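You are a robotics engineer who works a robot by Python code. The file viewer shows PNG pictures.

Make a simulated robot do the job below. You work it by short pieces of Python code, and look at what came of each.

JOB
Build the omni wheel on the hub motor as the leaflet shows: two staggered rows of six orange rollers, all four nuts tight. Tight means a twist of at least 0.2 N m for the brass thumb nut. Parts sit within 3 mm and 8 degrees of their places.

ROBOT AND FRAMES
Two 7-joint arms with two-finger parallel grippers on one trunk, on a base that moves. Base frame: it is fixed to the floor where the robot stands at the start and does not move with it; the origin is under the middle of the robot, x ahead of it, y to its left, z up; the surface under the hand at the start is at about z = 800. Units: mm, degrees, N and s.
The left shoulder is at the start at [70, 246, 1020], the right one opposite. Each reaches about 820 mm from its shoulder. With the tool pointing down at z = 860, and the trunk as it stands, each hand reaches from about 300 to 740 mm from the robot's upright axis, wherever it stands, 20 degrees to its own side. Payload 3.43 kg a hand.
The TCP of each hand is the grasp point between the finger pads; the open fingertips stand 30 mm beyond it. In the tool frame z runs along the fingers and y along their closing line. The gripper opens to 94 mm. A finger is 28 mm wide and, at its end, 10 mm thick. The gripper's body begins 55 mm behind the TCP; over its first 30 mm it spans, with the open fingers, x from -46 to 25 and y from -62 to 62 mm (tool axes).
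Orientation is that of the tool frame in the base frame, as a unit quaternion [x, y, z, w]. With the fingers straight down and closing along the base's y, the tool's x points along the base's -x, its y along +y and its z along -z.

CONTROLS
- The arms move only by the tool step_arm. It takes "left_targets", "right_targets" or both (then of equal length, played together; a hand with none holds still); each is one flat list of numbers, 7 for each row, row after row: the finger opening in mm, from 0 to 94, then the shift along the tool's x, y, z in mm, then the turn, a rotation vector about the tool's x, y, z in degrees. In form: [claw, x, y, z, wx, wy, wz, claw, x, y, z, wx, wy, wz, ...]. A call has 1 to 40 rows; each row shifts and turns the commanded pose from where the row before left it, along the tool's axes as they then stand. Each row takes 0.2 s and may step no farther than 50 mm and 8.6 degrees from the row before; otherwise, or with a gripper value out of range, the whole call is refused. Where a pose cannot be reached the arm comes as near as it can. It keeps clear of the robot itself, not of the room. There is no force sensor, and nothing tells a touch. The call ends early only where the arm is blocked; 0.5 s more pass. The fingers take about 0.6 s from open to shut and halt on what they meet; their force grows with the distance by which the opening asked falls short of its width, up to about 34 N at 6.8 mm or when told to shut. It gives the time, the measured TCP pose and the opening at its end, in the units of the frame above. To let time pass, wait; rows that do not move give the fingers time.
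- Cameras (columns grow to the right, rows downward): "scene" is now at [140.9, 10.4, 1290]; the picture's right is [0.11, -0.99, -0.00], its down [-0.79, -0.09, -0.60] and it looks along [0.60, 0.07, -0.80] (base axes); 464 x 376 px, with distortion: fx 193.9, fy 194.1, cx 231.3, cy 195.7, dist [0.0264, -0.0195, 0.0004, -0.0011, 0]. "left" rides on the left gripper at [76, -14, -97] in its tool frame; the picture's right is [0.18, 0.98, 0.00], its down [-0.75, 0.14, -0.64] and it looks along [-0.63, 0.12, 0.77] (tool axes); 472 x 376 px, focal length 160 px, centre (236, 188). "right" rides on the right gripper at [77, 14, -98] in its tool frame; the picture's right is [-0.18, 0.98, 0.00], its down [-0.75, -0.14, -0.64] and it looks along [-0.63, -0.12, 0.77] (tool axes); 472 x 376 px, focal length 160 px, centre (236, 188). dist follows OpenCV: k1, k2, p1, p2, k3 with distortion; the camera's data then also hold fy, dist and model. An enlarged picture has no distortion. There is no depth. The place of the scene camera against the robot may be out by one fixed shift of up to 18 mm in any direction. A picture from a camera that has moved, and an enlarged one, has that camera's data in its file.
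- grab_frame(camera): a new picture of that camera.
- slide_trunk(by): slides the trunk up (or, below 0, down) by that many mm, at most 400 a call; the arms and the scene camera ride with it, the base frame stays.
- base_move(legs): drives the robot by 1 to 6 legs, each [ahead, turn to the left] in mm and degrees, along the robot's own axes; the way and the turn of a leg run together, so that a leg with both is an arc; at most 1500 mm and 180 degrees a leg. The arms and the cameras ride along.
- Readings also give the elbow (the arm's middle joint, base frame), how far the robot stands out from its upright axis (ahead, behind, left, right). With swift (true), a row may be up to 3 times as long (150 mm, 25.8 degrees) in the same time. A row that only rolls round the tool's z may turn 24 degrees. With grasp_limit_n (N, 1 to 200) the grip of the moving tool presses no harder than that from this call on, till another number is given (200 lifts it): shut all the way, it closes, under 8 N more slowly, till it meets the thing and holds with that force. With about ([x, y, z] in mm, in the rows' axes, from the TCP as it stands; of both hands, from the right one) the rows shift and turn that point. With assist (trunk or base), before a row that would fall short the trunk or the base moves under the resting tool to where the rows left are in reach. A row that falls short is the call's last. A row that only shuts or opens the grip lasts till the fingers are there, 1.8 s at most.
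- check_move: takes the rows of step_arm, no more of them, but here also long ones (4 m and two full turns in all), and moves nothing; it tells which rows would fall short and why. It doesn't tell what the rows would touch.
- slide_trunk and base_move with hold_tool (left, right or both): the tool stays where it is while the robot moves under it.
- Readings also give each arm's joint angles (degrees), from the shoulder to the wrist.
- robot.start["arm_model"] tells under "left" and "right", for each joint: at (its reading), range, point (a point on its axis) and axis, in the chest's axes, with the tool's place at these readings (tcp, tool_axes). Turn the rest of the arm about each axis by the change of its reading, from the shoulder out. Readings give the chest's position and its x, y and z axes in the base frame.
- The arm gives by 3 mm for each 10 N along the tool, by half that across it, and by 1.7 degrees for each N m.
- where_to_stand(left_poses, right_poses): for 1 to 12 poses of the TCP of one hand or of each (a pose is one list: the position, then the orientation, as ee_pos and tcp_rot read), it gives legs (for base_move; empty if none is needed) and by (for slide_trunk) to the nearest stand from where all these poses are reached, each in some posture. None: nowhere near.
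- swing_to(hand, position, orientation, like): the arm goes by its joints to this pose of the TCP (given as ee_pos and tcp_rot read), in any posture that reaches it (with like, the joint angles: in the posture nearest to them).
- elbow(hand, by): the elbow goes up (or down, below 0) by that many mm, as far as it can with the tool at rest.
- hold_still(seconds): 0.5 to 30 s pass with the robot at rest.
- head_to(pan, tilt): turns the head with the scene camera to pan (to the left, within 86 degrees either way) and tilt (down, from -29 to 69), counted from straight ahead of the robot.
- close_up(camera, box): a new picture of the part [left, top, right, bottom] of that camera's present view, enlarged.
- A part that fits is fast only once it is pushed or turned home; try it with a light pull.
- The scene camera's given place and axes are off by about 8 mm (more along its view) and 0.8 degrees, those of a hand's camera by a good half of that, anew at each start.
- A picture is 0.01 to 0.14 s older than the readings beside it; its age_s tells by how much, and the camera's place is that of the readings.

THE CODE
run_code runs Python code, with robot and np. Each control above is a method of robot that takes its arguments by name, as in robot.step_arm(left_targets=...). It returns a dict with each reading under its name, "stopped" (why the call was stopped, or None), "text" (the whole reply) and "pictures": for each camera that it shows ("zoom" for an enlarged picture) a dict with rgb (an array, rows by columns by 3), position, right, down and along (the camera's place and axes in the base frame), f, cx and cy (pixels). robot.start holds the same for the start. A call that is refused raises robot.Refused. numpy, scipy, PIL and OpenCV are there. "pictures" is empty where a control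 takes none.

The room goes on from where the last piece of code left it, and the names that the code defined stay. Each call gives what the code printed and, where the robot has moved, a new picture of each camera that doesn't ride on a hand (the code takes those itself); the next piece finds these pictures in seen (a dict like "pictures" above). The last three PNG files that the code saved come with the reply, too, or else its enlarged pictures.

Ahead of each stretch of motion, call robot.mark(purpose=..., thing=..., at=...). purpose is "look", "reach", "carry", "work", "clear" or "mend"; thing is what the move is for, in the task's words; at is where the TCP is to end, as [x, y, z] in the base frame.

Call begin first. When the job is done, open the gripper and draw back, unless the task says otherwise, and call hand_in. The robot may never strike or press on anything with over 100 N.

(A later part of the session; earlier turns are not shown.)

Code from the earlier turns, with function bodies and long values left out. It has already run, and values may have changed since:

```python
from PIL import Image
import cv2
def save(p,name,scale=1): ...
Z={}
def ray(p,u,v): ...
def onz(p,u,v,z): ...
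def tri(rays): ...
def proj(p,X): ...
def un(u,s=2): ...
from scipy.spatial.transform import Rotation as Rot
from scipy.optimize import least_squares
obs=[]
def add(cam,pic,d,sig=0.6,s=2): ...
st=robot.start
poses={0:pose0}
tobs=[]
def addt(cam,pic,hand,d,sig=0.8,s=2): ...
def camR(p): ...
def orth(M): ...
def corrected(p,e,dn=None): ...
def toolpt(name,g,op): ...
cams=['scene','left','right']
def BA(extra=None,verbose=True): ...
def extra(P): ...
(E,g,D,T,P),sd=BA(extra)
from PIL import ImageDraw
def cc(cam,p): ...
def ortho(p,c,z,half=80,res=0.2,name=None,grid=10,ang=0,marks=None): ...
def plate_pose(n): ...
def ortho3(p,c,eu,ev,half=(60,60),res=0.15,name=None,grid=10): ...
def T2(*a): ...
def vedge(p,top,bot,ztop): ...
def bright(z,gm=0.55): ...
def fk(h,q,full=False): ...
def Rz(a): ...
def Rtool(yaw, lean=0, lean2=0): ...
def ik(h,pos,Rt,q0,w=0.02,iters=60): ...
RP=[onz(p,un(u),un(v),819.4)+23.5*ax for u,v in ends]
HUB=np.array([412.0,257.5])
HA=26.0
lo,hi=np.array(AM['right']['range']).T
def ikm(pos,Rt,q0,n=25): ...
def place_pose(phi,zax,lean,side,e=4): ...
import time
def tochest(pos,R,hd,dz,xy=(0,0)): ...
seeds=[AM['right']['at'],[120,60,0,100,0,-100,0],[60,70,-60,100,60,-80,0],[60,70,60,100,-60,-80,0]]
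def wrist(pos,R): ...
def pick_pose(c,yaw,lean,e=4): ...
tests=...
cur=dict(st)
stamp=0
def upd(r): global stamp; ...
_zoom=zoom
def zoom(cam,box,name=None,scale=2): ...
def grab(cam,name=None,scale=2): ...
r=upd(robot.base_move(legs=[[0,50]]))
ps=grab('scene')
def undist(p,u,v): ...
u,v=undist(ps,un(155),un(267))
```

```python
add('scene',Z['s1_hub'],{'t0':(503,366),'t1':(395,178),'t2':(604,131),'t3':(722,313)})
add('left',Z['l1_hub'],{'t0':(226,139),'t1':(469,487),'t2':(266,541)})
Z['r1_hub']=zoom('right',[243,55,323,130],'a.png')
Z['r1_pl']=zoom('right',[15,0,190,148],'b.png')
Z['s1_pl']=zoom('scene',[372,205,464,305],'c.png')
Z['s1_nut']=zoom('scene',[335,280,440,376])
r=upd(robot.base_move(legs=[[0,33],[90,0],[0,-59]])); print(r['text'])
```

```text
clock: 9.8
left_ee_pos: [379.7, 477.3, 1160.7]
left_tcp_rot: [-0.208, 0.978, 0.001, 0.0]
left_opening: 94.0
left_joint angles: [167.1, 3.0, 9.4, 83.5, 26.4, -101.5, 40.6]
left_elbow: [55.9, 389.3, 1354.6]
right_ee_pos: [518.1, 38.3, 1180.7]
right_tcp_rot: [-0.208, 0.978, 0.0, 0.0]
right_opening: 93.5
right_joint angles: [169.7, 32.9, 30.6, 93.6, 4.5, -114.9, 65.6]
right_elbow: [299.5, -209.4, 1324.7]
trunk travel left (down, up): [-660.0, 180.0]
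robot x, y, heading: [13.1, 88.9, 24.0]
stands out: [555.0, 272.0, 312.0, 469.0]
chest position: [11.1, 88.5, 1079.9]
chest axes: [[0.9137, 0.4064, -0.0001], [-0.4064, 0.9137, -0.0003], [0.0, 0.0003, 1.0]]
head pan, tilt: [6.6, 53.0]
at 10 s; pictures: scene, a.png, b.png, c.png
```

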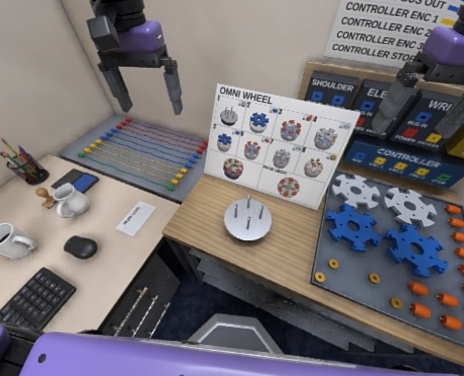

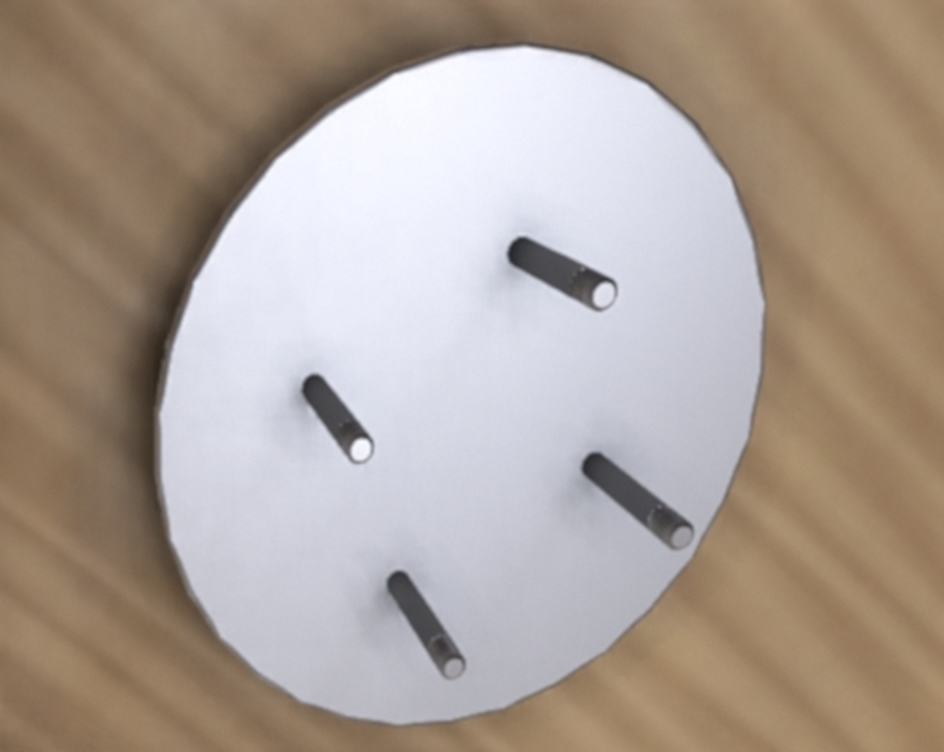

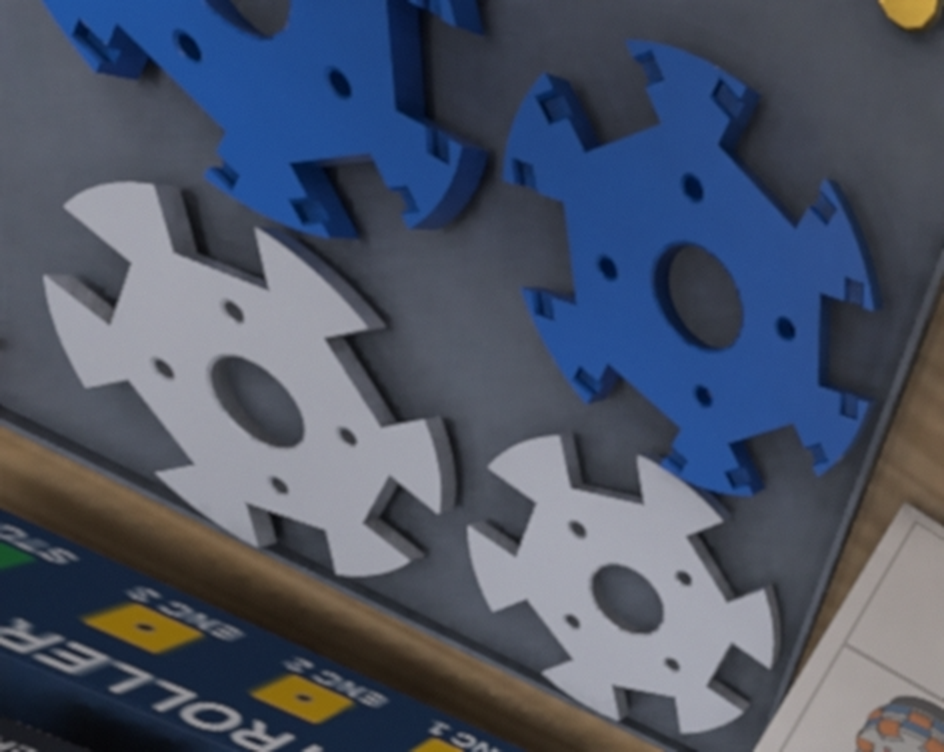

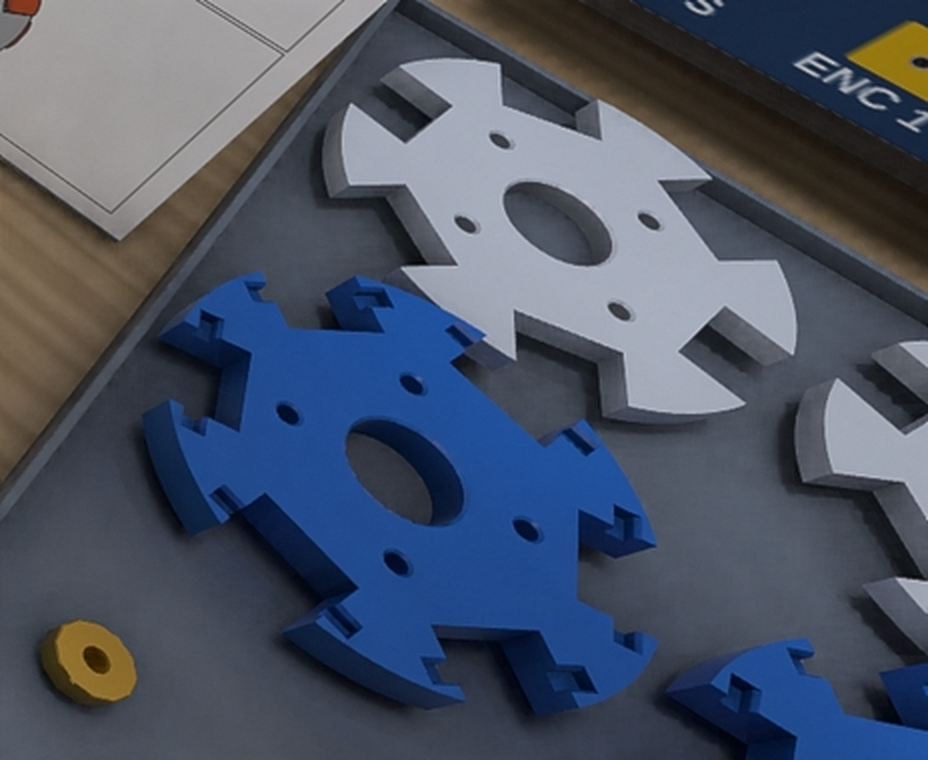

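```python
add('right',Z['r1_hub'],{'t0':(603,294),'t1':(681,536),'t2':(453,667),'t3':(360,449)})
from scipy.ndimage import map_coordinates, gaussian_filter
PG=dict(R=74.0,w=17.2,d=50.0)
def plate_edges(R=None,w=None,d=None,step=2.0,bore=False):
    R=R or PG['R']; w=w or PG['w']; d=d or PG['d']
    pts=[];tan=[]
    ro=np.sqrt(R*R-w*w)
    for k in range(6):
        M=Rz(60*k)
        for t in np.linspace(-1,1,15)*(w-2): pts.append(M@[d,t,0]); tan.append(M@[0,1,0])
        for s in (-1,1):
            for r_ in list(np.linspace(d+1.5,58.5,5))+[69.2,70.4]: pts.append(M@[r_,s*w,0]); tan.append(M@[1,0,0])
        for a in np.radians(np.linspace(15.5,44.5,16)): pts.append(M@[R*np.cos(a),R*np.sin(a),0]); tan.append(M@[-np.sin(a),np.cos(a),0])
    return np.array(pts),np.array(tan)
def find_edges(p,X,Tn,rng=4.0,sig=0.8,mask=None,minc=4):
    img=p['rgb'].astype(float); H,Wd=img.shape[:2]
    uv=proj(p,X); t=proj(p,X+0.1*Tn)-uv; t/=np.linalg.norm(t,axis=1)[:,None]; n=np.stack([-t[:,1],t[:,0]],1)
    s=np.arange(-rng-2,rng+2.01,0.25)
    prof=0
    for o in (-1.5,0,1.5):
        Q=uv[:,None,:]+s[None,:,None]*n[:,None,:]+o*t[:,None,:]
        prof=prof+np.stack([map_coordinates(img[...,c],[Q[...,1],Q[...,0]],order=1,mode='nearest') for c in range(3)],-1)/3
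    gr=np.linalg.norm(gaussian_filter(prof,(0,sig*4,0),order=(0,1,0),mode='nearest'),axis=-1)*4
    w=np.exp(-0.5*(s/(rng*1.0))**2); sc=gr*w; sc[:,np.abs(s)>rng]=0
    i=sc.argmax(1); ar=np.arange(len(i))
    for _ in range(6):
        i=np.clip(i,1,len(s)-2); i=i+(gr[ar,i+1]>gr[ar,i]).astype(int)-((gr[ar,i-1]>gr[ar,i])&(gr[ar,i+1]<=gr[ar,i])).astype(int)
    i=np.clip(i,1,len(s)-2)
    a,b,c=gr[ar,i-1],gr[ar,i],gr[ar,i+1]
    off=s[i]+0.25*np.clip(0.5*(a-c)/np.minimum(a-2*b+c,-1e-9),-1,1)
    ok=(b>minc)&(np.abs(off)<rng)&(uv[:,0]>4)&(uv[:,0]<Wd-5)&(uv[:,1]>4)&(uv[:,1]<H-5)
    if mask is not None: ok&=mask
    return uv+off[:,None]*n,n,ok
def pose6(x):  # x,y,z,yaw,tiltx,tilty
    return np.array(x[:3]),Rot.from_rotvec(np.radians([x[4],x[5],0])).as_matrix()@Rz(x[3])
def fit_model(pics,x0,model,free=(0,1,2,3,4,5),rngs=(8,4,2.5,2),maskf=None,prior=None,show=None,frame=None):
    Xm,Tm=model; x=np.array(x0,float); free=list(free)
    def world(x):
        t,R=pose6(x)
        if frame is not None: t,R=frame[0]+frame[1]@t,frame[1]@R
        return Xm@R.T+t,Tm@R.T
    for rg in rngs:
        Xw,Tw=world(x); F=[find_edges(p,Xw,Tw,rg,mask=None if maskf is None else maskf(p,Xw)) for p in pics]
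        def res(y):
            xx=x.copy(); xx[free]=y; Xw,_=world(xx)
            r=[(((proj(p,Xw)-q)*n).sum(1))[ok] for p,(q,n,ok) in zip(pics,F)]
            if prior is not None: r.append(((xx-x0)/np.array(prior))[free]*0.3)
            return np.concatenate(r)
        s=least_squares(res,x[free],loss='cauchy',f_scale=max(0.3,rg/6)); x[free]=s.x
    r=s.fun; info=dict(n=len(r),med=float(np.median(np.abs(r))),inl=float((np.abs(r)<0.7).mean()))
    if show:
        ims=[]
        for p,(q,n,ok) in zip(pics,F):
            I=Image.fromarray(p['rgb'].astype(np.uint8)); I=I.resize((I.width*2,I.height*2),Image.LANCZOS); d=ImageDraw.Draw(I)
            for (u,v),o in zip(proj(p,world(x)[0]),ok):
                u,v=2*u+.5,2*v+.5; d.ellipse([u-1,v-1,u+1,v+1],fill=(0,255,0) if o else (255,0,0))
            ims.append(I)
        if len(ims)>1:
            Wd=sum(i.width for i in ims); J=Image.new('RGB',(Wd,max(i.height for i in ims))); o=0
            for i in ims: J.paste(i,(o,0)); o+=i.width
            ims=[J]
        ims[0].save(show)
    return x,info
def zoom_at(cam,X,pad=4,name=None,minw=0):
    p=grab(cam); q=cc(cam,p); X=np.atleast_2d(X)
    if 'dist' in p:
        K=np.array([[p['f'],0,p['cx']],[0,p['fy'],p['cy']],[0,0,1]]); Xc=(X-q['position'])@camR(q)
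        uv=cv2.projectPoints(Xc,np.zeros(3),np.zeros(3),K,np.array(p['dist'],float))[0][:,0]
    else: uv=proj(q,X)
    H,Wd=p['rgb'].shape[:2]; a=uv.min(0)-pad; b=uv.max(0)+pad
    m_=(a+b)/2; h=np.maximum((b-a)/2,[minw/2,minw*0.4]); a,b=m_-h,m_+h
    box=[float(max(0,a[0])),float(max(0,a[1])),float(min(Wd,b[0])),float(min(H,b[1]))]
    return zoom(cam,box,name)
PL={'B1':[547.04,-21.57,831.1,22.96+90,0,0],'B2':[559.6,-183.66,831.1,-16.34,0,0],'G1':[697.0,-8.0,825.9,57.0+90,0,0],'G2':[715.3,-167.8,825.9,17.9,0,0]}
PM=plate_edges()
def plate_pts(x):
    t,R=pose6(x); return PM[0]@R.T+t
for n in PL:
    x,info=fit_model([cc('scene',Z['s_'+n])],PL[n],PM,show='a.png' if n=='G1' else None); print(n,x,info)
for n in PL:
    Z['s2_'+n]=zoom_at('scene',plate_pts(PL[n]))
    x,info=fit_model([cc('scene',Z['s2_'+n])],PL[n],PM,rngs=(14,8,4,2.5,2),show='b.png' if n=='B1' else None); print(n,x,info)
grab('right','c.png');
```

```text
B1 [546.01 -21.48 832.5  112.85  -0.01   0.08] {'n': 269, 'med': 0.29679308569178314, 'inl': 0.9925650557620818}
B2 [ 558.49 -183.3   832.55  -16.16   -0.04    0.1 ] {'n': 270, 'med': 0.28084316306460844, 'inl': 1.0}
G1 [695.43  -7.98 827.5  146.86   0.02  -0.01] {'n': 269, 'med': 0.2607893741725178, 'inl': 0.9702602230483272}
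G2 [ 713.76 -167.37  827.75   17.83   -0.01    0.03] {'n': 270, 'med': 0.2676448527274689, 'inl': 0.9888888888888889}
B1 [546.46 -22.08 833.28 112.86  -0.01   0.04] {'n': 270, 'med': 0.2861602279791386, 'inl': 0.9629629629629629}
B2 [ 559.51 -184.1   832.65  -16.11   -0.01    0.03] {'n': 270, 'med': 0.26534617032164376, 'inl': 0.9518518518518518}
G1 [696.27  -8.65 828.02 146.83  -0.     0.08] {'n': 268, 'med': 0.2812548801602289, 'inl': 0.9067164179104478}
G2 [ 713.85 -167.75  828.66   17.86   -0.      0.01] {'n': 270, 'med': 0.29798618754514383, 'inl': 0.9037037037037037}
at 10 s; pictures: a.png, b.png, c.png
```

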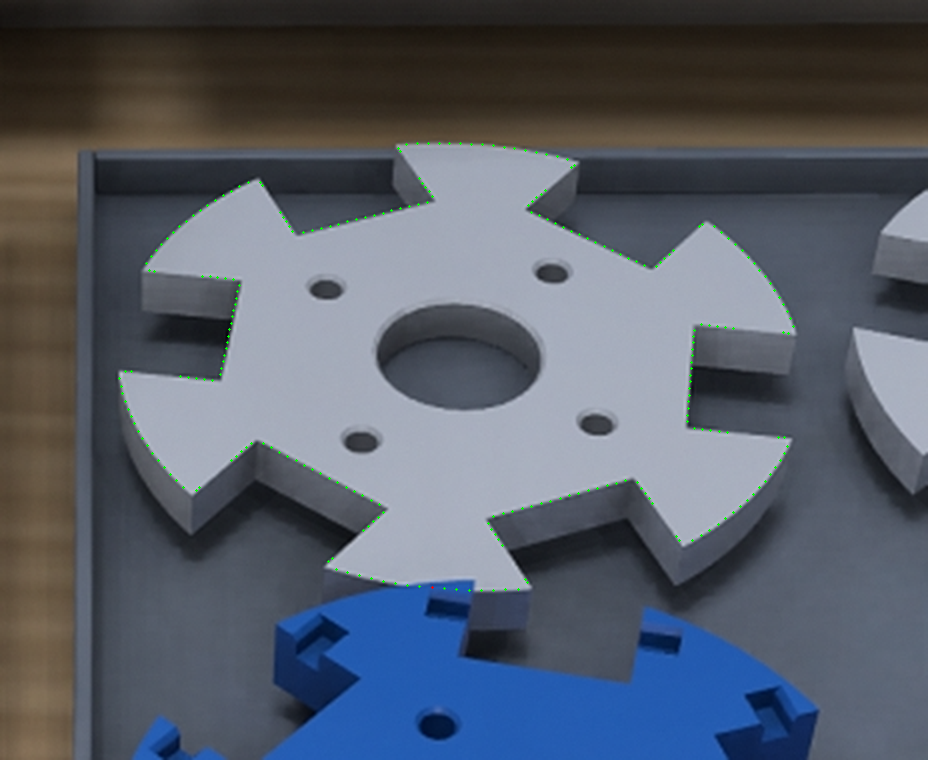

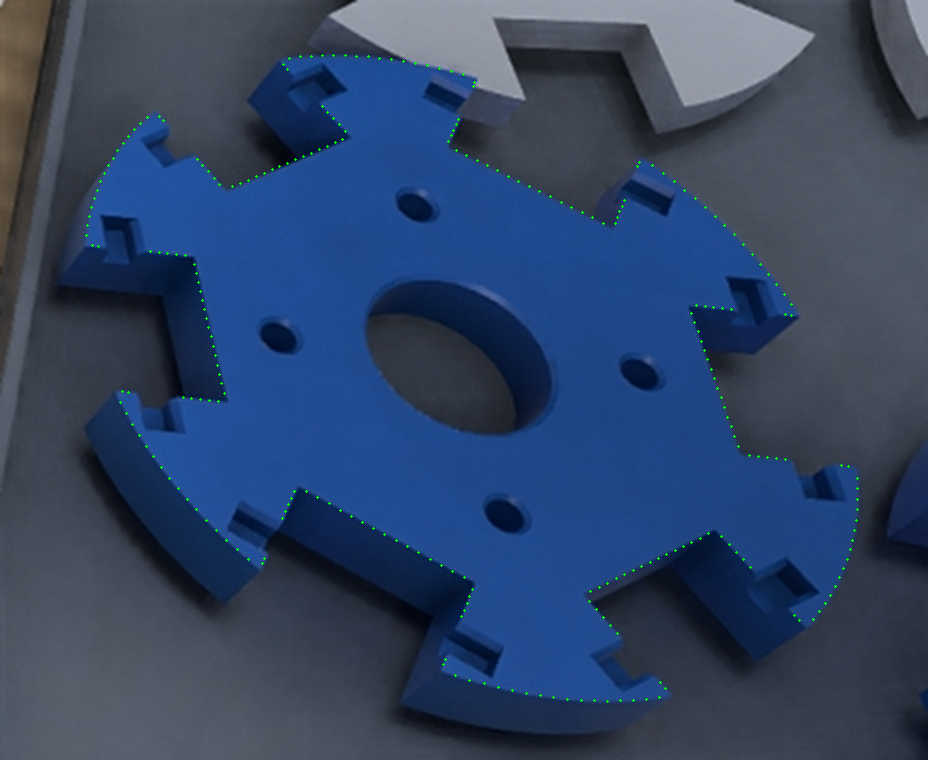

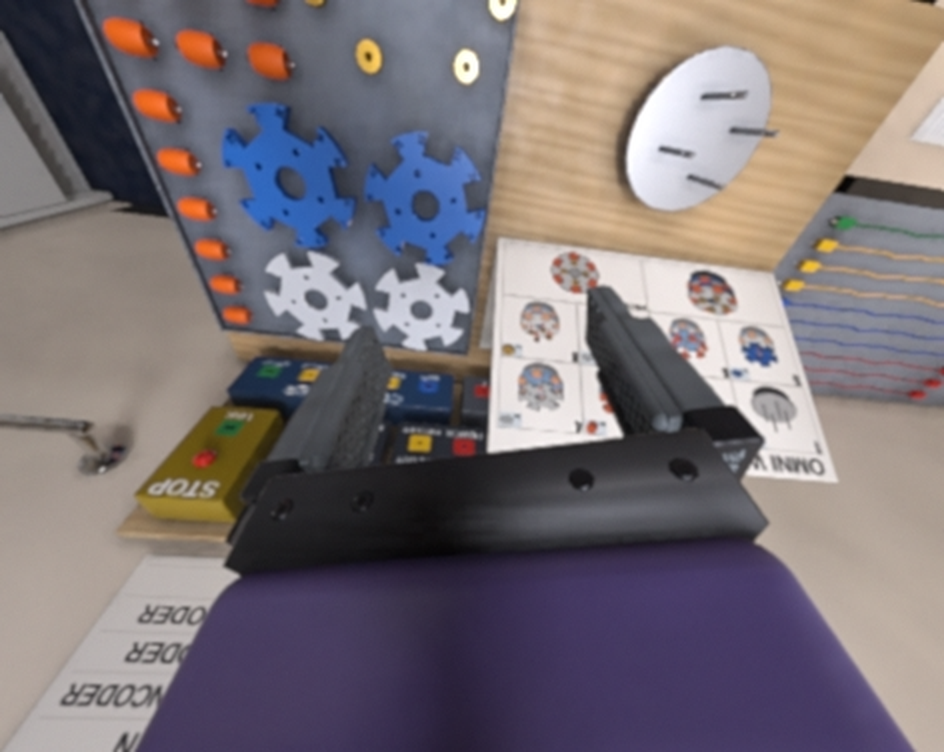

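```python
def shape_fit(pics_names):
    out=[]
    for p,n in pics_names:
        x,_=fit_model([p],PL[n],PM,rngs=(10,5,2.5,2))
        t,R=pose6(x); q,nn,ok=find_edges(p,PM[0]@R.T+t,PM[1]@R.T,2)
        def res(y):
            Xm,_=plate_edges(74.0,y[6],y[7]); t,R=pose6(y)
            return ((proj(p,Xm@R.T+t)-q)*nn).sum(1)[ok]
        s=least_squares(res,np.r_[x,17.2,50],loss='cauchy',f_scale=0.3); print(n,s.x,np.median(np.abs(s.fun)))
for n in PL: Z['r2_'+n]=zoom_at('right',plate_pts(PL[n]))
shape_fit([(cc('scene',Z['s_'+n]),n) for n in PL]+[(cc('right',Z['r2_'+n]),n) for n in PL])
def studs(z=907.7,c=None,a=None):
    c=HUB if c is None else c; a=HA if a is None else a
    return np.array([[c[0]+36*np.cos(np.radians(a+180-90*i)),c[1]+36*np.sin(np.radians(a+180-90*i)),z] for i in range(4)])
print(studs())
ST=np.r_[studs(),studs(842)]
Z['s2_hub']=zoom_at('scene',ST,pad=14,name='a.png'); Z['r2_hub']=zoom_at('right',ST,pad=12,name='b.png'); Z['l2_hub']=zoom_at('left',ST,pad=12,name='c.png')
```

```text
B1 [545.67 -21.47 832.89 112.85  -0.01   0.04  17.04  49.73] 0.036893118727936935
B2 [ 558.09 -183.11  832.99  -16.17   -0.04    0.08   17.05   49.73] 0.035796715181874036
G1 [694.98  -7.96 827.85 146.86   0.01  -0.09  17.02  49.72] 0.040198948873393175
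G2 [ 713.17 -167.19  828.22   17.84   -0.01    0.     17.03   49.72] 0.03966772884298819
B1 [547.87 -21.47 833.5  112.79  -0.13  -0.09  16.92  49.75] 0.05495877530826455
B2 [ 560.24 -183.02  833.33  -16.18    0.02   -0.14   16.95   49.79] 0.06281977606626289
G1 [697.13  -8.19 828.52 146.79  -0.05  -0.07  16.94  49.74] 0.05310866562021183
G2 [ 715.45 -167.35  828.63   17.81    0.02   -0.17   16.94   49.73] 0.0489811389465003
[[379.64 241.72 907.7 ]
 [396.22 289.86 907.7 ]
 [444.36 273.28 907.7 ]
 [427.78 225.14 907.7 ]]
at 10 s; pictures: a.png, b.png, c.png
```

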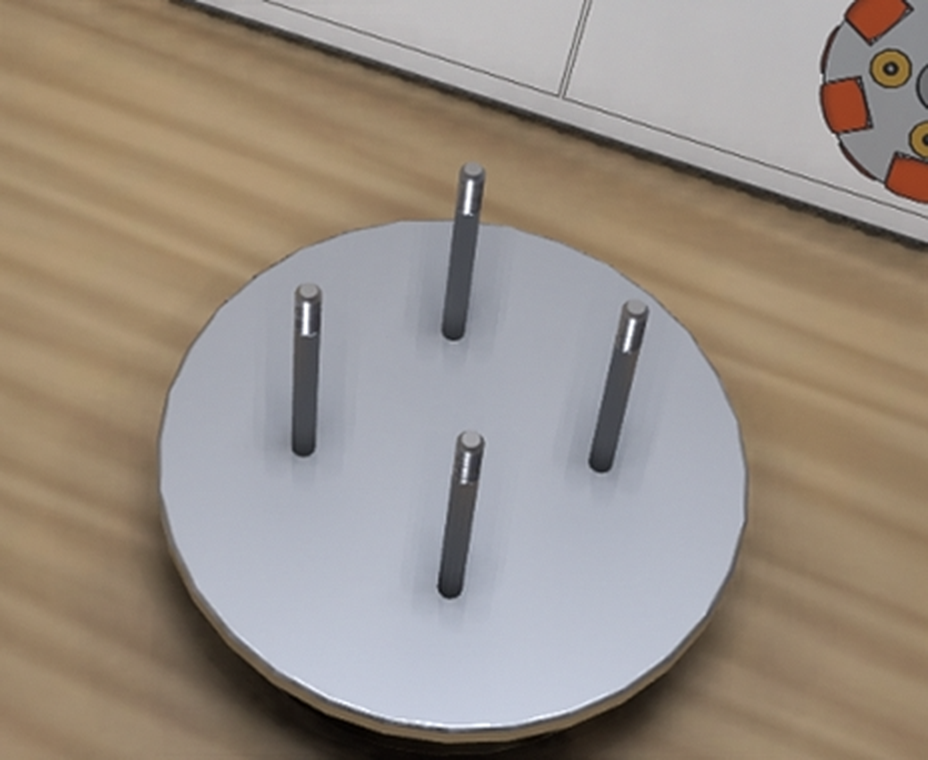

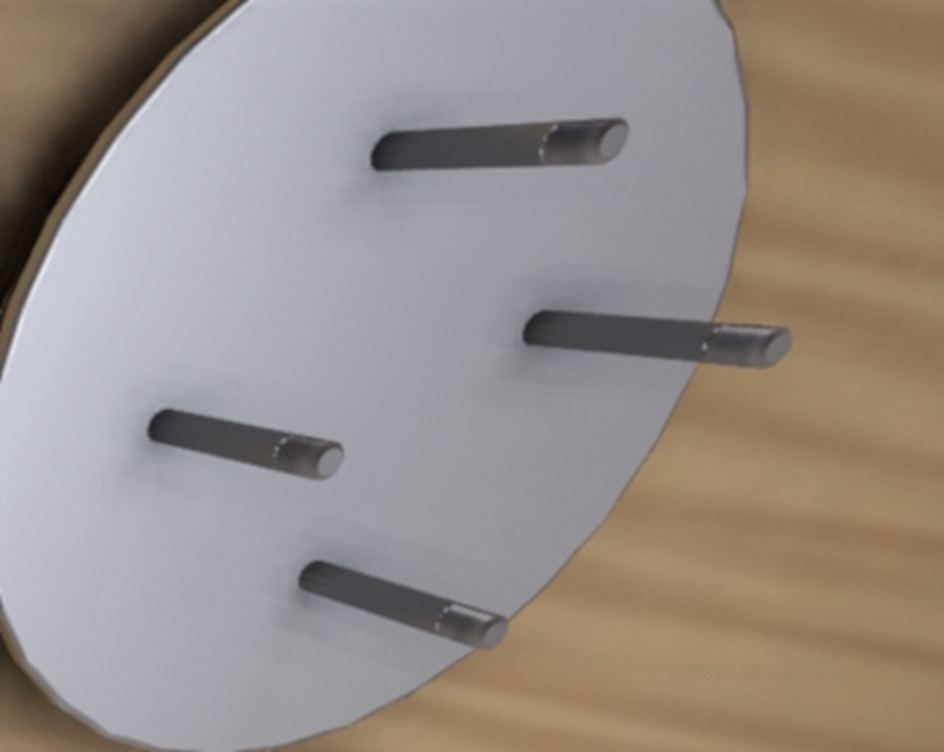

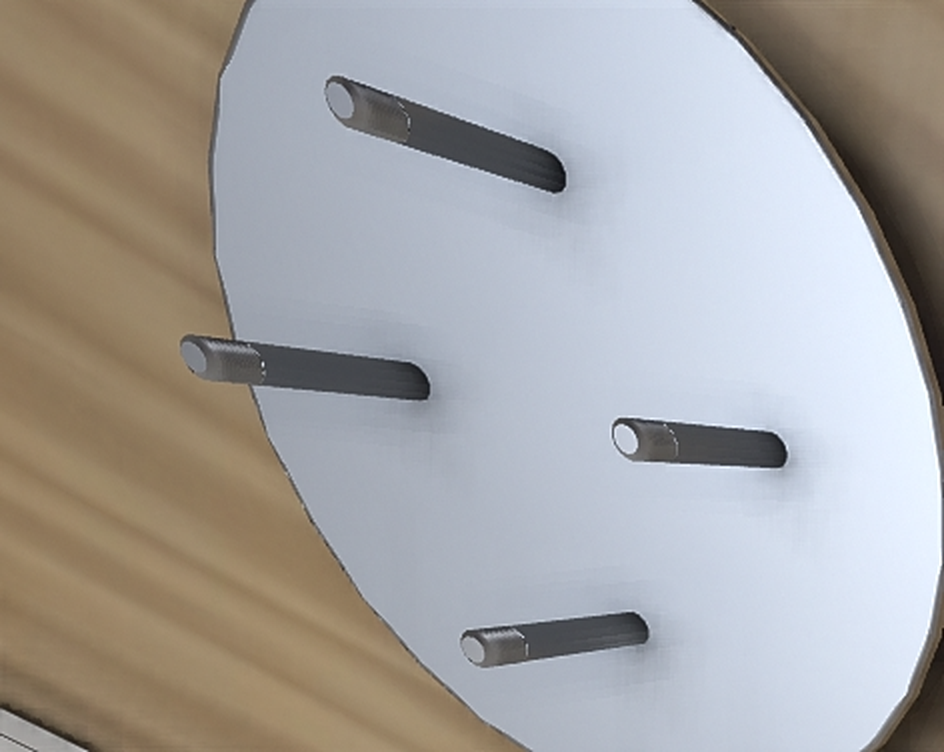

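```python
PG.update(R=74.0,w=17.0,d=49.73); PM=plate_edges()
add('scene',Z['s2_hub'],{'t0':(470,438.5),'t1':(308.5,291),'t2':(472,169.5),'t3':(635.5,307)})
add('right',Z['r2_hub'],{'t0':(613.5,140),'t1':(778,347),'t2':(496.5,633),'t3':(331,460.5)})
add('left',Z['l2_hub'],{'t3':(193,357),'t0':(340,100),'t1':(625.5,438.5),'t2':(472.5,649)})
VP=np.array([[65*np.cos(a),65*np.sin(a),0] for a in np.radians(np.arange(0,360,60))])
vobs=[]   # cam,pic,obj,uv(6x2),sigma
def add_plate(cam,pic,name,x0=None,sig=0.12,**kw):
    p=cc(cam,pic); x,info=fit_model([p],PL[name] if x0 is None else x0,PM,**{'rngs':(10,5,2.5,2),**kw})
    t,R=pose6(x); ok=info['med']<0.15 and info['n']>100
    if ok: vobs.append((cam,pic,name,proj(p,VP@R.T+t),sig*np.sqrt(270/info['n'])))
    print(cam,pic['stamp'],name,x,info,ok); return x
for n in PL:
    add_plate('scene',Z['s_'+n],n); add_plate('scene',Z['s2_'+n],n); add_plate('right',Z['r2_'+n],n)
for n in ['B1','G1']: add_plate('scene',Z['s1_pl'],n)
for n in ['B1','G1','G2']: add_plate('right',Z['r1_pl'],n)
for n in ['B1','B2','G2']: add_plate('right',Z['r_pl'],n); add_plate('left',Z['l_pl'],n)
obs=[o for o in obs if o[2][0] not in 'BGb']
def BA2(verbose=True,drift=True):
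    ids=[k for k in sorted(set(o[2] for o in obs)) if sum(o[2]==k for o in obs)>1 and k[0]!='t']
    X0=[tri([ray(cc(o[0],o[1]),o[3],o[4]) for o in obs if o[2]==k])[0] for k in ids]
    sts=sorted(set((o[0],o[1]['stamp']) for o in obs+tobs+vobs)); tst=sorted(set((o[2],o[1]['stamp']) for o in tobs))
    names=sorted(set(o[2] for o in vobs)); stands=[0,2]
    blocks=[('E',c,E[c]) for c in cams]+[('g',0,g),('s',0,[1.0]),('hub',0,[*HUB,907.7,HA,36])]+[('D',k,np.zeros(6)) for k in sts]+[('T',k,np.zeros(6)) for k in tst]+[('P',k,X) for k,X in zip(ids,X0)]+[('PL',n,PL[n][:4]) for n in names]+[('S',k,np.zeros(3)) for k in stands]
    x0=np.concatenate([np.array(b[2],float) for b in blocks])
    def unpack(x):
        U={};i=0
        for a,k,v in blocks: U.setdefault(a,{})[k]=x[i:i+len(v)]; i+=len(v)
        return U
    def res(x,detail=False):
        U=unpack(x); r=[]; cache={}; lab=[]
        def cp(c,p):
            key=(c,p['stamp'])
            if key not in cache:
                q=corrected(p,U['E'][c],U['D'][key]); cache[key]={k:q[k] for k in('position','right','down','along')}
            return {**cache[key],'f':p['f'],'cx':p['cx'],'cy':p['cy']}
        def sw(X,stp):
            if stp in U['S']: d=U['S'][stp]; return X@Rz(d[2]).T+[d[0],d[1],0]
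            return X
        h=U['hub'][0]; P=dict(U.get('P',{}))
        for i in range(4): a=np.radians(h[3]+180-90*i); P[f't{i}']=np.array([h[0]+h[4]*np.cos(a),h[1]+h[4]*np.sin(a),h[2]])
        for c,p,k,u,v,s in obs:
            if k in P: r.append((proj(cp(c,p),sw(P[k],p['stamp']))[0]-[u,v])/s); lab.append((c,p['stamp'],k))
        for c,p,hd,k,u,v,s in tobs:
            t,R,op=poses[p['stamp']][hd]; d=U['T'][(hd,p['stamp'])]
            X=t+d[:3]+Rot.from_rotvec(np.radians(d[3:])).as_matrix()@R@toolpt(k,U['g'][0],op)
            r.append((proj(cp(c,p),X)[0]-[u,v])/s); lab.append((c,p['stamp'],hd+k))
        for c,p,n,uv,s in vobs:
            y=U['PL'][n]; r.append(((proj(cp(c,p),sw(U['s'][0][0]*VP@Rz(y[3]).T+y[:3],p['stamp']))-uv)/s).ravel()); lab.append((c,p['stamp'],n))
        if detail: return lab,r
        r.append(U['E']['scene']/[10,10,12,.6,.6,.6])
        for c in ['left','right']: r.append(U['E'][c]/[3,3,7,.4,.4,.4])
        for d in list(U['D'].values())+list(U['T'].values()): r.append(d/[.5,.5,.5,.08,.08,.08])
        for d in U['S'].values(): r.append(d/[1,1,.1])
        gg=U['g'][0]; r.append([(gg[5]-30)/1.0,gg[6]/0.7])
        L=U['PL']
        for a,b in [('B1','B2'),('G1','G2')]: r.append([(L[a][2]-L[b][2])/0.1])
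        return np.concatenate(r)
    sol=least_squares(res,x0,loss='soft_l1',f_scale=2,x_scale='jac')
    lab,rr=res(sol.x,True)
    if verbose:
        print('rms',np.sqrt((np.concatenate(rr)**2).mean()))
        for l,q in zip(lab,rr):
            if np.abs(q).max()>2.5: print(l,np.abs(q).max())
    cov=np.linalg.pinv(sol.jac.T@sol.jac)
    return unpack(sol.x),unpack(np.sqrt(np.diag(cov)))
t0=time.time(); U,SD=BA2(); print(time.time()-t0)
np.set_printoptions(precision=3)
for a in U:
    for k in U[a]: print(a,k,U[a][k],SD[a][k] if a not in 'DT' else '')
```

```text
scene 0 B1 [545.65 -21.47 832.91 112.85  -0.01   0.04] {'n': 269, 'med': 0.054644639888249226, 'inl': 1.0} True
scene 3 B1 [546.11 -21.93 833.73 112.85  -0.    -0.  ] {'n': 270, 'med': 0.06470373861655931, 'inl': 0.9962962962962963} True
right 3 B1 [547.87 -21.47 833.52 112.79  -0.14  -0.06] {'n': 270, 'med': 0.0895174800151079, 'inl': 0.9962962962962963} True
scene 0 B2 [ 558.07 -183.09  833.02  -16.17   -0.04    0.08] {'n': 270, 'med': 0.04946281308280924, 'inl': 1.0} True
scene 3 B2 [ 559.13 -183.75  833.13  -16.15   -0.04    0.  ] {'n': 270, 'med': 0.055907724557488415, 'inl': 0.9703703703703703} True
right 3 B2 [ 560.2  -182.96  833.48  -16.19    0.04   -0.14] {'n': 270, 'med': 0.1026563119218562, 'inl': 1.0} True
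scene 0 G1 [694.99  -7.96 827.84 146.86   0.01  -0.09] {'n': 268, 'med': 0.04458264212260146, 'inl': 0.9925373134328358} True
scene 3 G1 [695.96  -8.57 828.26 146.85   0.01  -0.02] {'n': 267, 'med': 0.05969134644692791, 'inl': 0.9962546816479401} True
right 3 G1 [697.15  -8.19 828.49 146.78  -0.06  -0.07] {'n': 270, 'med': 0.08623037761813626, 'inl': 0.9962962962962963} True
scene 0 G2 [ 713.16 -167.18  828.23   17.84   -0.01    0.  ] {'n': 270, 'med': 0.04652900951219105, 'inl': 1.0} True
scene 3 G2 [ 713.48 -167.54  829.     17.85   -0.     -0.04] {'n': 270, 'med': 0.055884721024372905, 'inl': 1.0} True
right 3 G2 [ 715.48 -167.36  828.59   17.82    0.02   -0.18] {'n': 259, 'med': 0.0708844120624029, 'inl': 0.9961389961389961} True
scene 2 B1 [547.44 -22.93 833.62 112.85  -0.    -0.02] {'n': 269, 'med': 0.05138190597413218, 'inl': 0.9925650557620818} True
scene 2 G1 [696.27  -9.4  829.13 146.84   0.01  -0.02] {'n': 267, 'med': 0.04825216435286293, 'inl': 0.9925093632958801} True
right 2 B1 [547.82 -20.66 833.03 112.84   0.09  -0.31] {'n': 269, 'med': 0.10621673078568811, 'inl': 0.9925650557620818} True
right 2 G1 [696.47  -7.29 828.97 146.72  -0.01  -0.26] {'n': 270, 'med': 0.13627356727000736, 'inl': 0.9962962962962963} True
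right 2 G2 [ 714.88 -166.14  828.49   17.85    0.16   -0.33] {'n': 270, 'med': 0.10982558773110271, 'inl': 0.9925925925925926} True
right 0 B1 [546.32 -22.95 833.73 112.92   0.16  -0.1 ] {'n': 269, 'med': 0.1628724811048487, 'inl': 0.9591078066914498} False
left 0 B1 [546.92 -21.26 832.   112.9   -0.13  -0.03] {'n': 269, 'med': 0.06230251578930887, 'inl': 0.9925650557620818} True
right 0 B2 [ 558.53 -184.21  833.84  -16.1     0.22   -0.06] {'n': 258, 'med': 0.12023809754510542, 'inl': 0.9844961240310077} True
left 0 B2 [ 559.55 -182.9   832.15  -16.1    -0.06   -0.01] {'n': 261, 'med': 0.06076087991111116, 'inl': 1.0} True
right 0 G2 [ 712.28 -168.57  830.18   18.19    0.14   -0.07] {'n': 259, 'med': 0.13096055736837464, 'inl': 0.8996138996138996} True
left 0 G2 [ 714.6  -166.89  827.25   17.89   -0.11   -0.05] {'n': 270, 'med': 0.05681145243018987, 'inl': 1.0} True
rms 0.8791403050792715
('scene', 0, 'leftf+f') 3.6081849859087356
('right', 2, 'G1') 2.9488457131435553
('right', 0, 'G2') 4.367973223603684
5.817140102386475
E scene [-0.591  8.348  5.415 -0.005  0.496  0.789] [0.678 0.785 1.051 0.048 0.065 0.076]
E left [ -0.373   1.843 -11.812  -0.038  -0.103  -0.178] [0.713 0.859 0.99  0.073 0.082 0.085]
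E right [-3.693 -2.836 -0.26   0.085 -0.345  0.129] [0.609 0.816 0.947 0.052 0.07  0.076]
g 0 [ 24.09  -63.355  21.515  39.195  13.266  30.013   0.894] [0.246 0.979 0.1   0.135 0.145 0.956 0.141]
s 0 [1.003] [0.002]
hub 0 [412.399 257.747 908.719  26.049  35.866] [0.599 0.591 1.096 0.106 0.071]
D ('left', 0) [ 0.194  0.676  0.18   0.056 -0.037  0.048] 
D ('left', 2) [-0.056 -0.329 -0.042 -0.047  0.019 -0.041] 
D ('left', 3) [ 0.264 -0.358 -0.069 -0.038 -0.031 -0.003] 
D ('right', 0) [ 0.026 -0.158 -0.268  0.043 -0.042 -0.068] 
D ('right', 2) [ 0.231  0.031  0.398 -0.076  0.023  0.023] 
D ('right', 3) [-0.358  0.107 -0.157 -0.01  -0.029  0.028] 
D ('scene', 0) [-0.254 -0.703  0.141  0.002 -0.009 -0.038] 
D ('scene', 2) [-0.264  0.425  0.03   0.007  0.018  0.011] 
D ('scene', 3) [ 0.039  0.16  -0.192 -0.019 -0.005  0.012] 
T ('left', 0) [-0.123 -0.076 -0.147  0.006 -0.03  -0.015] 
T ('right', 0) [ 0.293  0.215  0.144  0.084  0.026 -0.008] 
P N1 [360.634  25.027 821.237] [0.677 0.734 1.319]
P N2 [411.986   1.701 821.052] [0.665 0.687 1.216]
P N3 [426.817 -96.256 820.701] [0.735 0.781 1.218]
P N4 [ 391.884 -148.882  820.799] [0.809 0.828 1.374]
P p1 [ 820.351 -222.047  888.724] [1.853 1.586 1.524]
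P p2 [ 813.055 -159.824  889.551] [1.905 1.467 1.576]
P p3 [ 820.769 -218.529 1002.966] [1.621 1.461 1.217]
P p4 [ 809.182 -113.914 1003.162] [1.711 1.298 1.263]
P p5 [ 802.261  -53.906 1003.756] [1.796 1.199 1.298]
P p6 [ 802.506  -54.319 1052.197] [1.681 1.173 1.185]
PL B1 [547.369 -21.277 831.819 112.855] [0.691 0.727 1.131 0.085]
PL B2 [ 559.939 -183.326  831.746  -16.147] [0.821 0.877 1.133 0.085]
PL G1 [696.979  -7.746 826.856 146.846] [0.797 0.834 1.138 0.085]
PL G2 [ 715.452 -167.42   826.903   17.85 ] [0.913 0.973 1.139 0.085]
S 0 [-0.535  0.148 -0.034] [0.526 0.595 0.054]
S 2 [ 0.349 -0.448 -0.013] [0.518 0.558 0.054]
at 10 s; pictures: none, as the robot has not moved
```

```python
def adopt(U):
    global E,g,HUB,HA,ZT,SC
    E=U['E']; g=U['g'][0]; h=U['hub'][0]; HUB=h[:2].copy(); ZT=h[2]; HA=h[3]; SC=U['s'][0][0]
    for n,y in U['PL'].items(): PL[n]=[*y,0,0]
adopt(U)
from scipy.spatial.transform import Slerp
def meas(h): return np.array(cur[h+'_ee_pos'],float),Rot.from_quat(cur[h+'_tcp_rot']).as_matrix()
cmd={h:[*meas(h),cur[h+'_opening']] for h in ['left','right']}
def rows_from(h,seq):
    p,R,_=cmd[h]; out=[]
    for p2,R2,o in seq:
        out+= [float(o),*map(float,R.T@(p2-p)),*map(float,np.degrees(Rot.from_matrix(R.T@R2).as_rotvec()))]; p,R=p2,R2
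    return out
def bez(C,t):
    C=[np.array(c,float) for c in C]
    while len(C)>1: C=[(1-t)*a+t*b for a,b in zip(C[:-1],C[1:])]
    return C[0]
def ease(n,a=0.3,b=0.3):
    t=(np.arange(n)+.5)/n; v=np.minimum(1,np.minimum((t+0.02)/a if a else 1,(1.02-t)/b if b else 1)); return np.cumsum(v)/v.sum()
def glide(start,ctrl,Rf,op=None,vmax=42,wmax=8.0,a=0.3,b=0.3,nmin=2):
    """Bezier from start through control points; Rf is the end orientation or a function of 0..1"""
    p0,R0,o0=start; C=[p0]+list(ctrl); op=o0 if op is None else op
    if not callable(Rf):
        w=Rot.from_matrix(R0.T@Rf).as_rotvec(); Rfun=lambda s:R0@Rot.from_rotvec(w*s).as_matrix()
    else: Rfun=Rf
    ts=np.linspace(0,1,201); Pp=np.array([bez(C,t) for t in ts]); L=np.r_[0,np.cumsum(np.linalg.norm(np.diff(Pp,axis=0),axis=1))]
    Rs=[Rfun(t) for t in ts]; An=np.degrees([Rot.from_matrix(x.T@y).magnitude() for x,y in zip(Rs[:-1],Rs[1:])])
    cst=np.r_[0,np.cumsum(np.maximum(np.maximum(np.diff(L)/vmax,An/wmax),1e-9))]
    for n in range(max(nmin,int(cst[-1])),80):
        s=ease(n,a,b)
        if np.diff(np.r_[0,s]).max()*cst[-1]<=1.0: break
    tt=np.interp(s*cst[-1],cst,ts)
    return [(bez(C,t),Rfun(t),op) for t in tt]
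def go(right=None,left=None,check=False,**kw):
    n=max(len(right or []),len(left or [])); args={}
    S_={}
    for h,s in (('right',right),('left',left)):
        if s: S_[h]=list(s)+[s[-1]]*(n-len(s))
    if check:
        r=robot.check_move(**{h+'_targets':rows_from(h,s[:40]) for h,s in S_.items()}); print(n,'rows:',r['text']); return r
    for i in range(0,n,40):
        r=upd(robot.step_arm(**{h+'_targets':rows_from(h,s[i:i+40]) for h,s in S_.items()},**kw))
        for h,s in S_.items(): cmd[h]=list(s[i:i+40][-1])
        if r.get('stopped'): print(r['text']); break
    for h in S_:
        p,R=meas(h); print(h,'t',cur['clock'],'pos',p.round(1),'err',(p-cmd[h][0]).round(1),np.degrees(Rot.from_matrix(R@cmd[h][1].T).as_rotvec()).round(2),'open',cur[h+'_opening'],'q',np.round(cur[h+'_joint angles']))
    return r
def u2(a): return np.array([np.cos(np.radians(a)),np.sin(np.radians(a)),0])
x=PL['B1']; yaw=x[3]-90
pg=np.array(x[:3])+31*u2(x[3]+180)
seqR=glide(cmd['right'],[pg+[0,0,200],pg+[0,0,55]],Rtool(yaw),op=50)
seqL=glide(cmd['left'],[[340,580,1135]],Rtool(0),vmax=20,wmax=4)
go(seqR,seqL,check=True)
```

```text
11 rows: every row is in reach
at 10 s; pictures: scene
```

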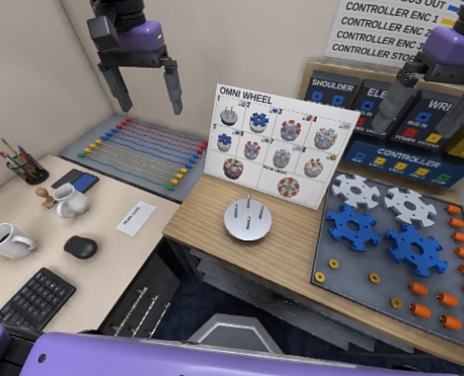

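```python
robot.mark(purpose='reach',thing='blue plate',at=list(map(float,pg+[0,0,16.5])))
go(seqR,seqL)
grab('right','a.png'); grab('left','b.png')
Z['r4_B1']=zoom_at('right',plate_pts(PL['B1']),name='c.png')
```

```text
right t 12.6 pos [560.9 -50.3 886.3] err [ 1.5 -0.5 -0.5] [-0.05  0.22  0.21] open 50.3 q [138.  71.  35. 114. -53. -92.  64.]
left t 12.6 pos [ 341.   580.5 1136.8] err [1.  0.5 1.8] [-0.11  0.23 -0.11] open 94.0 q [166.  18.   6.  85.  11. -99.  11.]
at 13 s; pictures: scene, a.png, b.png, c.png
```

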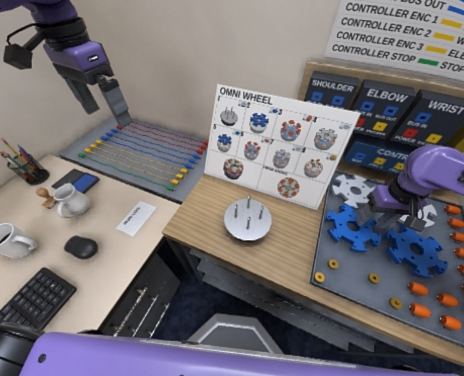

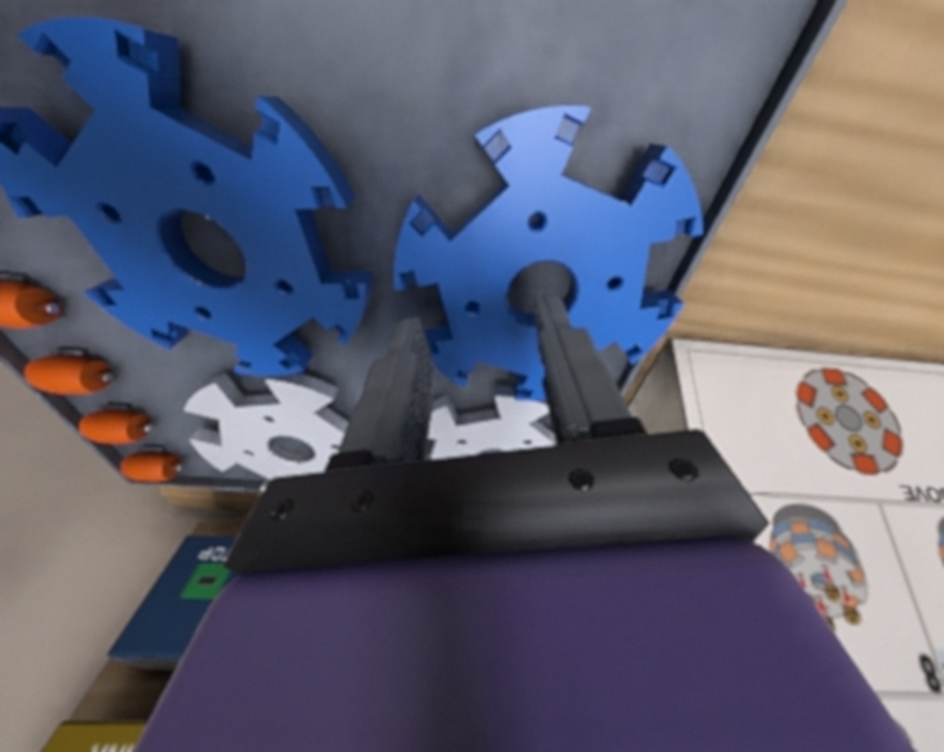

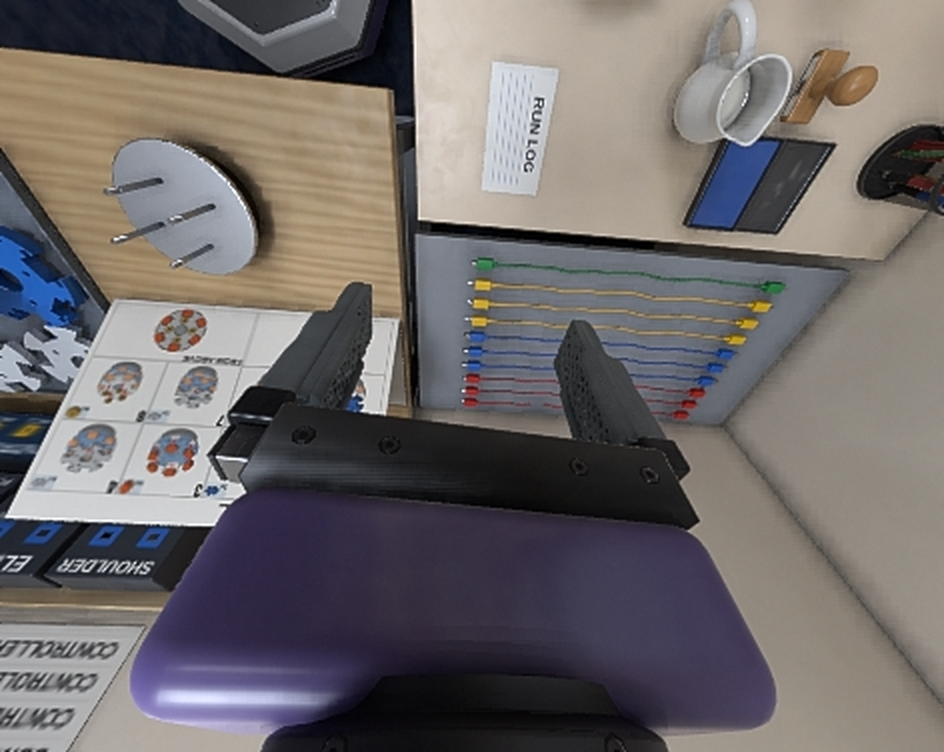

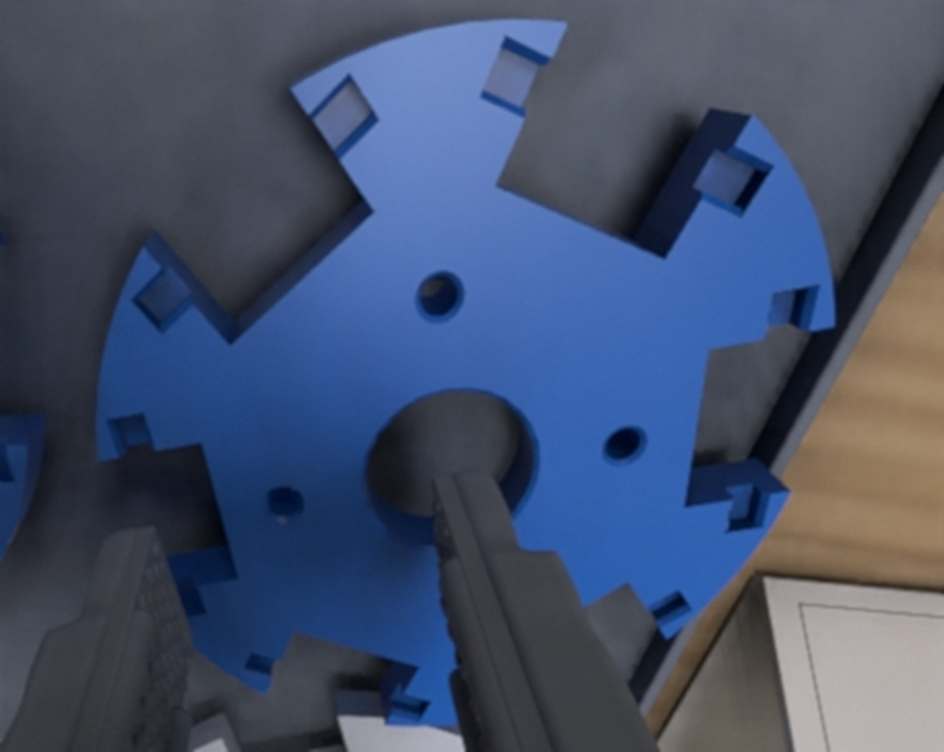

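```python
def hand_boxes(op,m=1.5):
    B=[]
    for s in (-1,1):
        for (z0,z1,th) in [(1,30,9.5),(-55,2,15.5)]:
            y0,y1=sorted([s*(op/2-1),s*(op/2+th+1)]); B.append((np.array([-14-m,y0-m,z0]),np.array([14+m,y1+m,z1+m])))
    B.append((np.array([-46,-64,-200]),np.array([25+m,64,-53])))
    return B
def hidden(o,X,boxes):
    D=X-o; hid=np.zeros(len(X),bool)
    with np.errstate(divide='ignore',invalid='ignore'):
        for a,b in boxes:
            t1=(a-o)/D; t2=(b-o)/D
            tn=np.minimum(t1,t2).max(1); tf=np.maximum(t1,t2).min(1)
            hid|=(tn<tf)&(tf>0)&(tn<1)
    return hid
def mask_hands(p,X):
    ok=np.ones(len(X),bool)
    for h in ['left','right']:
        t,R,op=poses[p['stamp']][h]; B=hand_boxes(op); o=R.T@(p['position']-t)
        if np.linalg.norm(o)>200: B.append((np.array([50,-40,-140]),np.array([115,40,-75])))
        ok&=~hidden(o,(X-t)@R,B)
    return ok
add_plate('right',Z['r4_B1'],'B1',maskf=mask_hands,show='a.png',rngs=(16,8,4,2.5,2))
Z['r4_B2']=zoom_at('right',plate_pts(PL['B2']))
add_plate('right',Z['r4_B2'],'B2',maskf=mask_hands,rngs=(16,8,4,2.5,2))
Z['s4_hand']=zoom('scene',[365,165,425,235],'b.png')
Z['r4_f']=zoom('right',[160,135,320,240],'c.png')
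Z['l4_hub']=zoom_at('left',ST,pad=10)
U,SD=BA2()
def rep(U):
    for a in ['E','g','s','hub','PL']:
        for k in U[a]: print(a,k,U[a][k],SD[a][k])
    print({k:v.round(2) for k,v in U['D'].items() if k[1]==stamp})
rep(U)
```

```text
right 4 B1 [547.485 -22.38  829.714 112.891  -0.059   0.23 ] {'n': 229, 'med': 0.1305524335174309, 'inl': 0.9912663755458515} True
right 4 B2 [ 560.015 -183.978  829.673  -16.106   -0.042    0.093] {'n': 255, 'med': 0.10064048540728722, 'inl': 0.9803921568627451} True
rms 0.8653652502683848
('scene', 0, 'leftf+f') 3.515123254272794
('right', 2, 'G1') 3.0238336862718525
('right', 0, 'G2') 4.369488007278158
E scene [-0.751  8.59   4.66  -0.007  0.495  0.789] [0.696 0.785 1.046 0.048 0.065 0.075]
E left [  0.088   2.014 -11.896  -0.041  -0.099  -0.182] [0.731 0.858 0.99  0.073 0.081 0.084]
E right [-4.036 -2.532 -0.802  0.048 -0.351  0.13 ] [0.612 0.813 0.944 0.046 0.064 0.071]
g 0 [ 24.146 -63.499  21.539  39.243  13.293  30.055   0.983] [0.246 0.979 0.102 0.138 0.145 0.956 0.14 ]
s 0 [1.006] [0.001]
hub 0 [412.535 257.769 908.117  26.048  35.953] [0.589 0.591 1.089 0.103 0.069]
PL B1 [547.848 -21.973 830.999 112.856] [0.649 0.682 1.12  0.081]
PL B2 [ 560.43  -184.44   830.933  -16.144] [0.768 0.812 1.121 0.081]
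PL G1 [697.842  -8.414 826.021 146.844] [0.743 0.778 1.126 0.081]
PL G2 [ 716.355 -168.502  826.069   17.848] [0.851 0.898 1.127 0.081]
{('right', 4): array([-0.32,  0.42,  1.34,  0.03, -0.1 , -0.01])}
at 13 s; pictures: a.png, b.png, c.png
```

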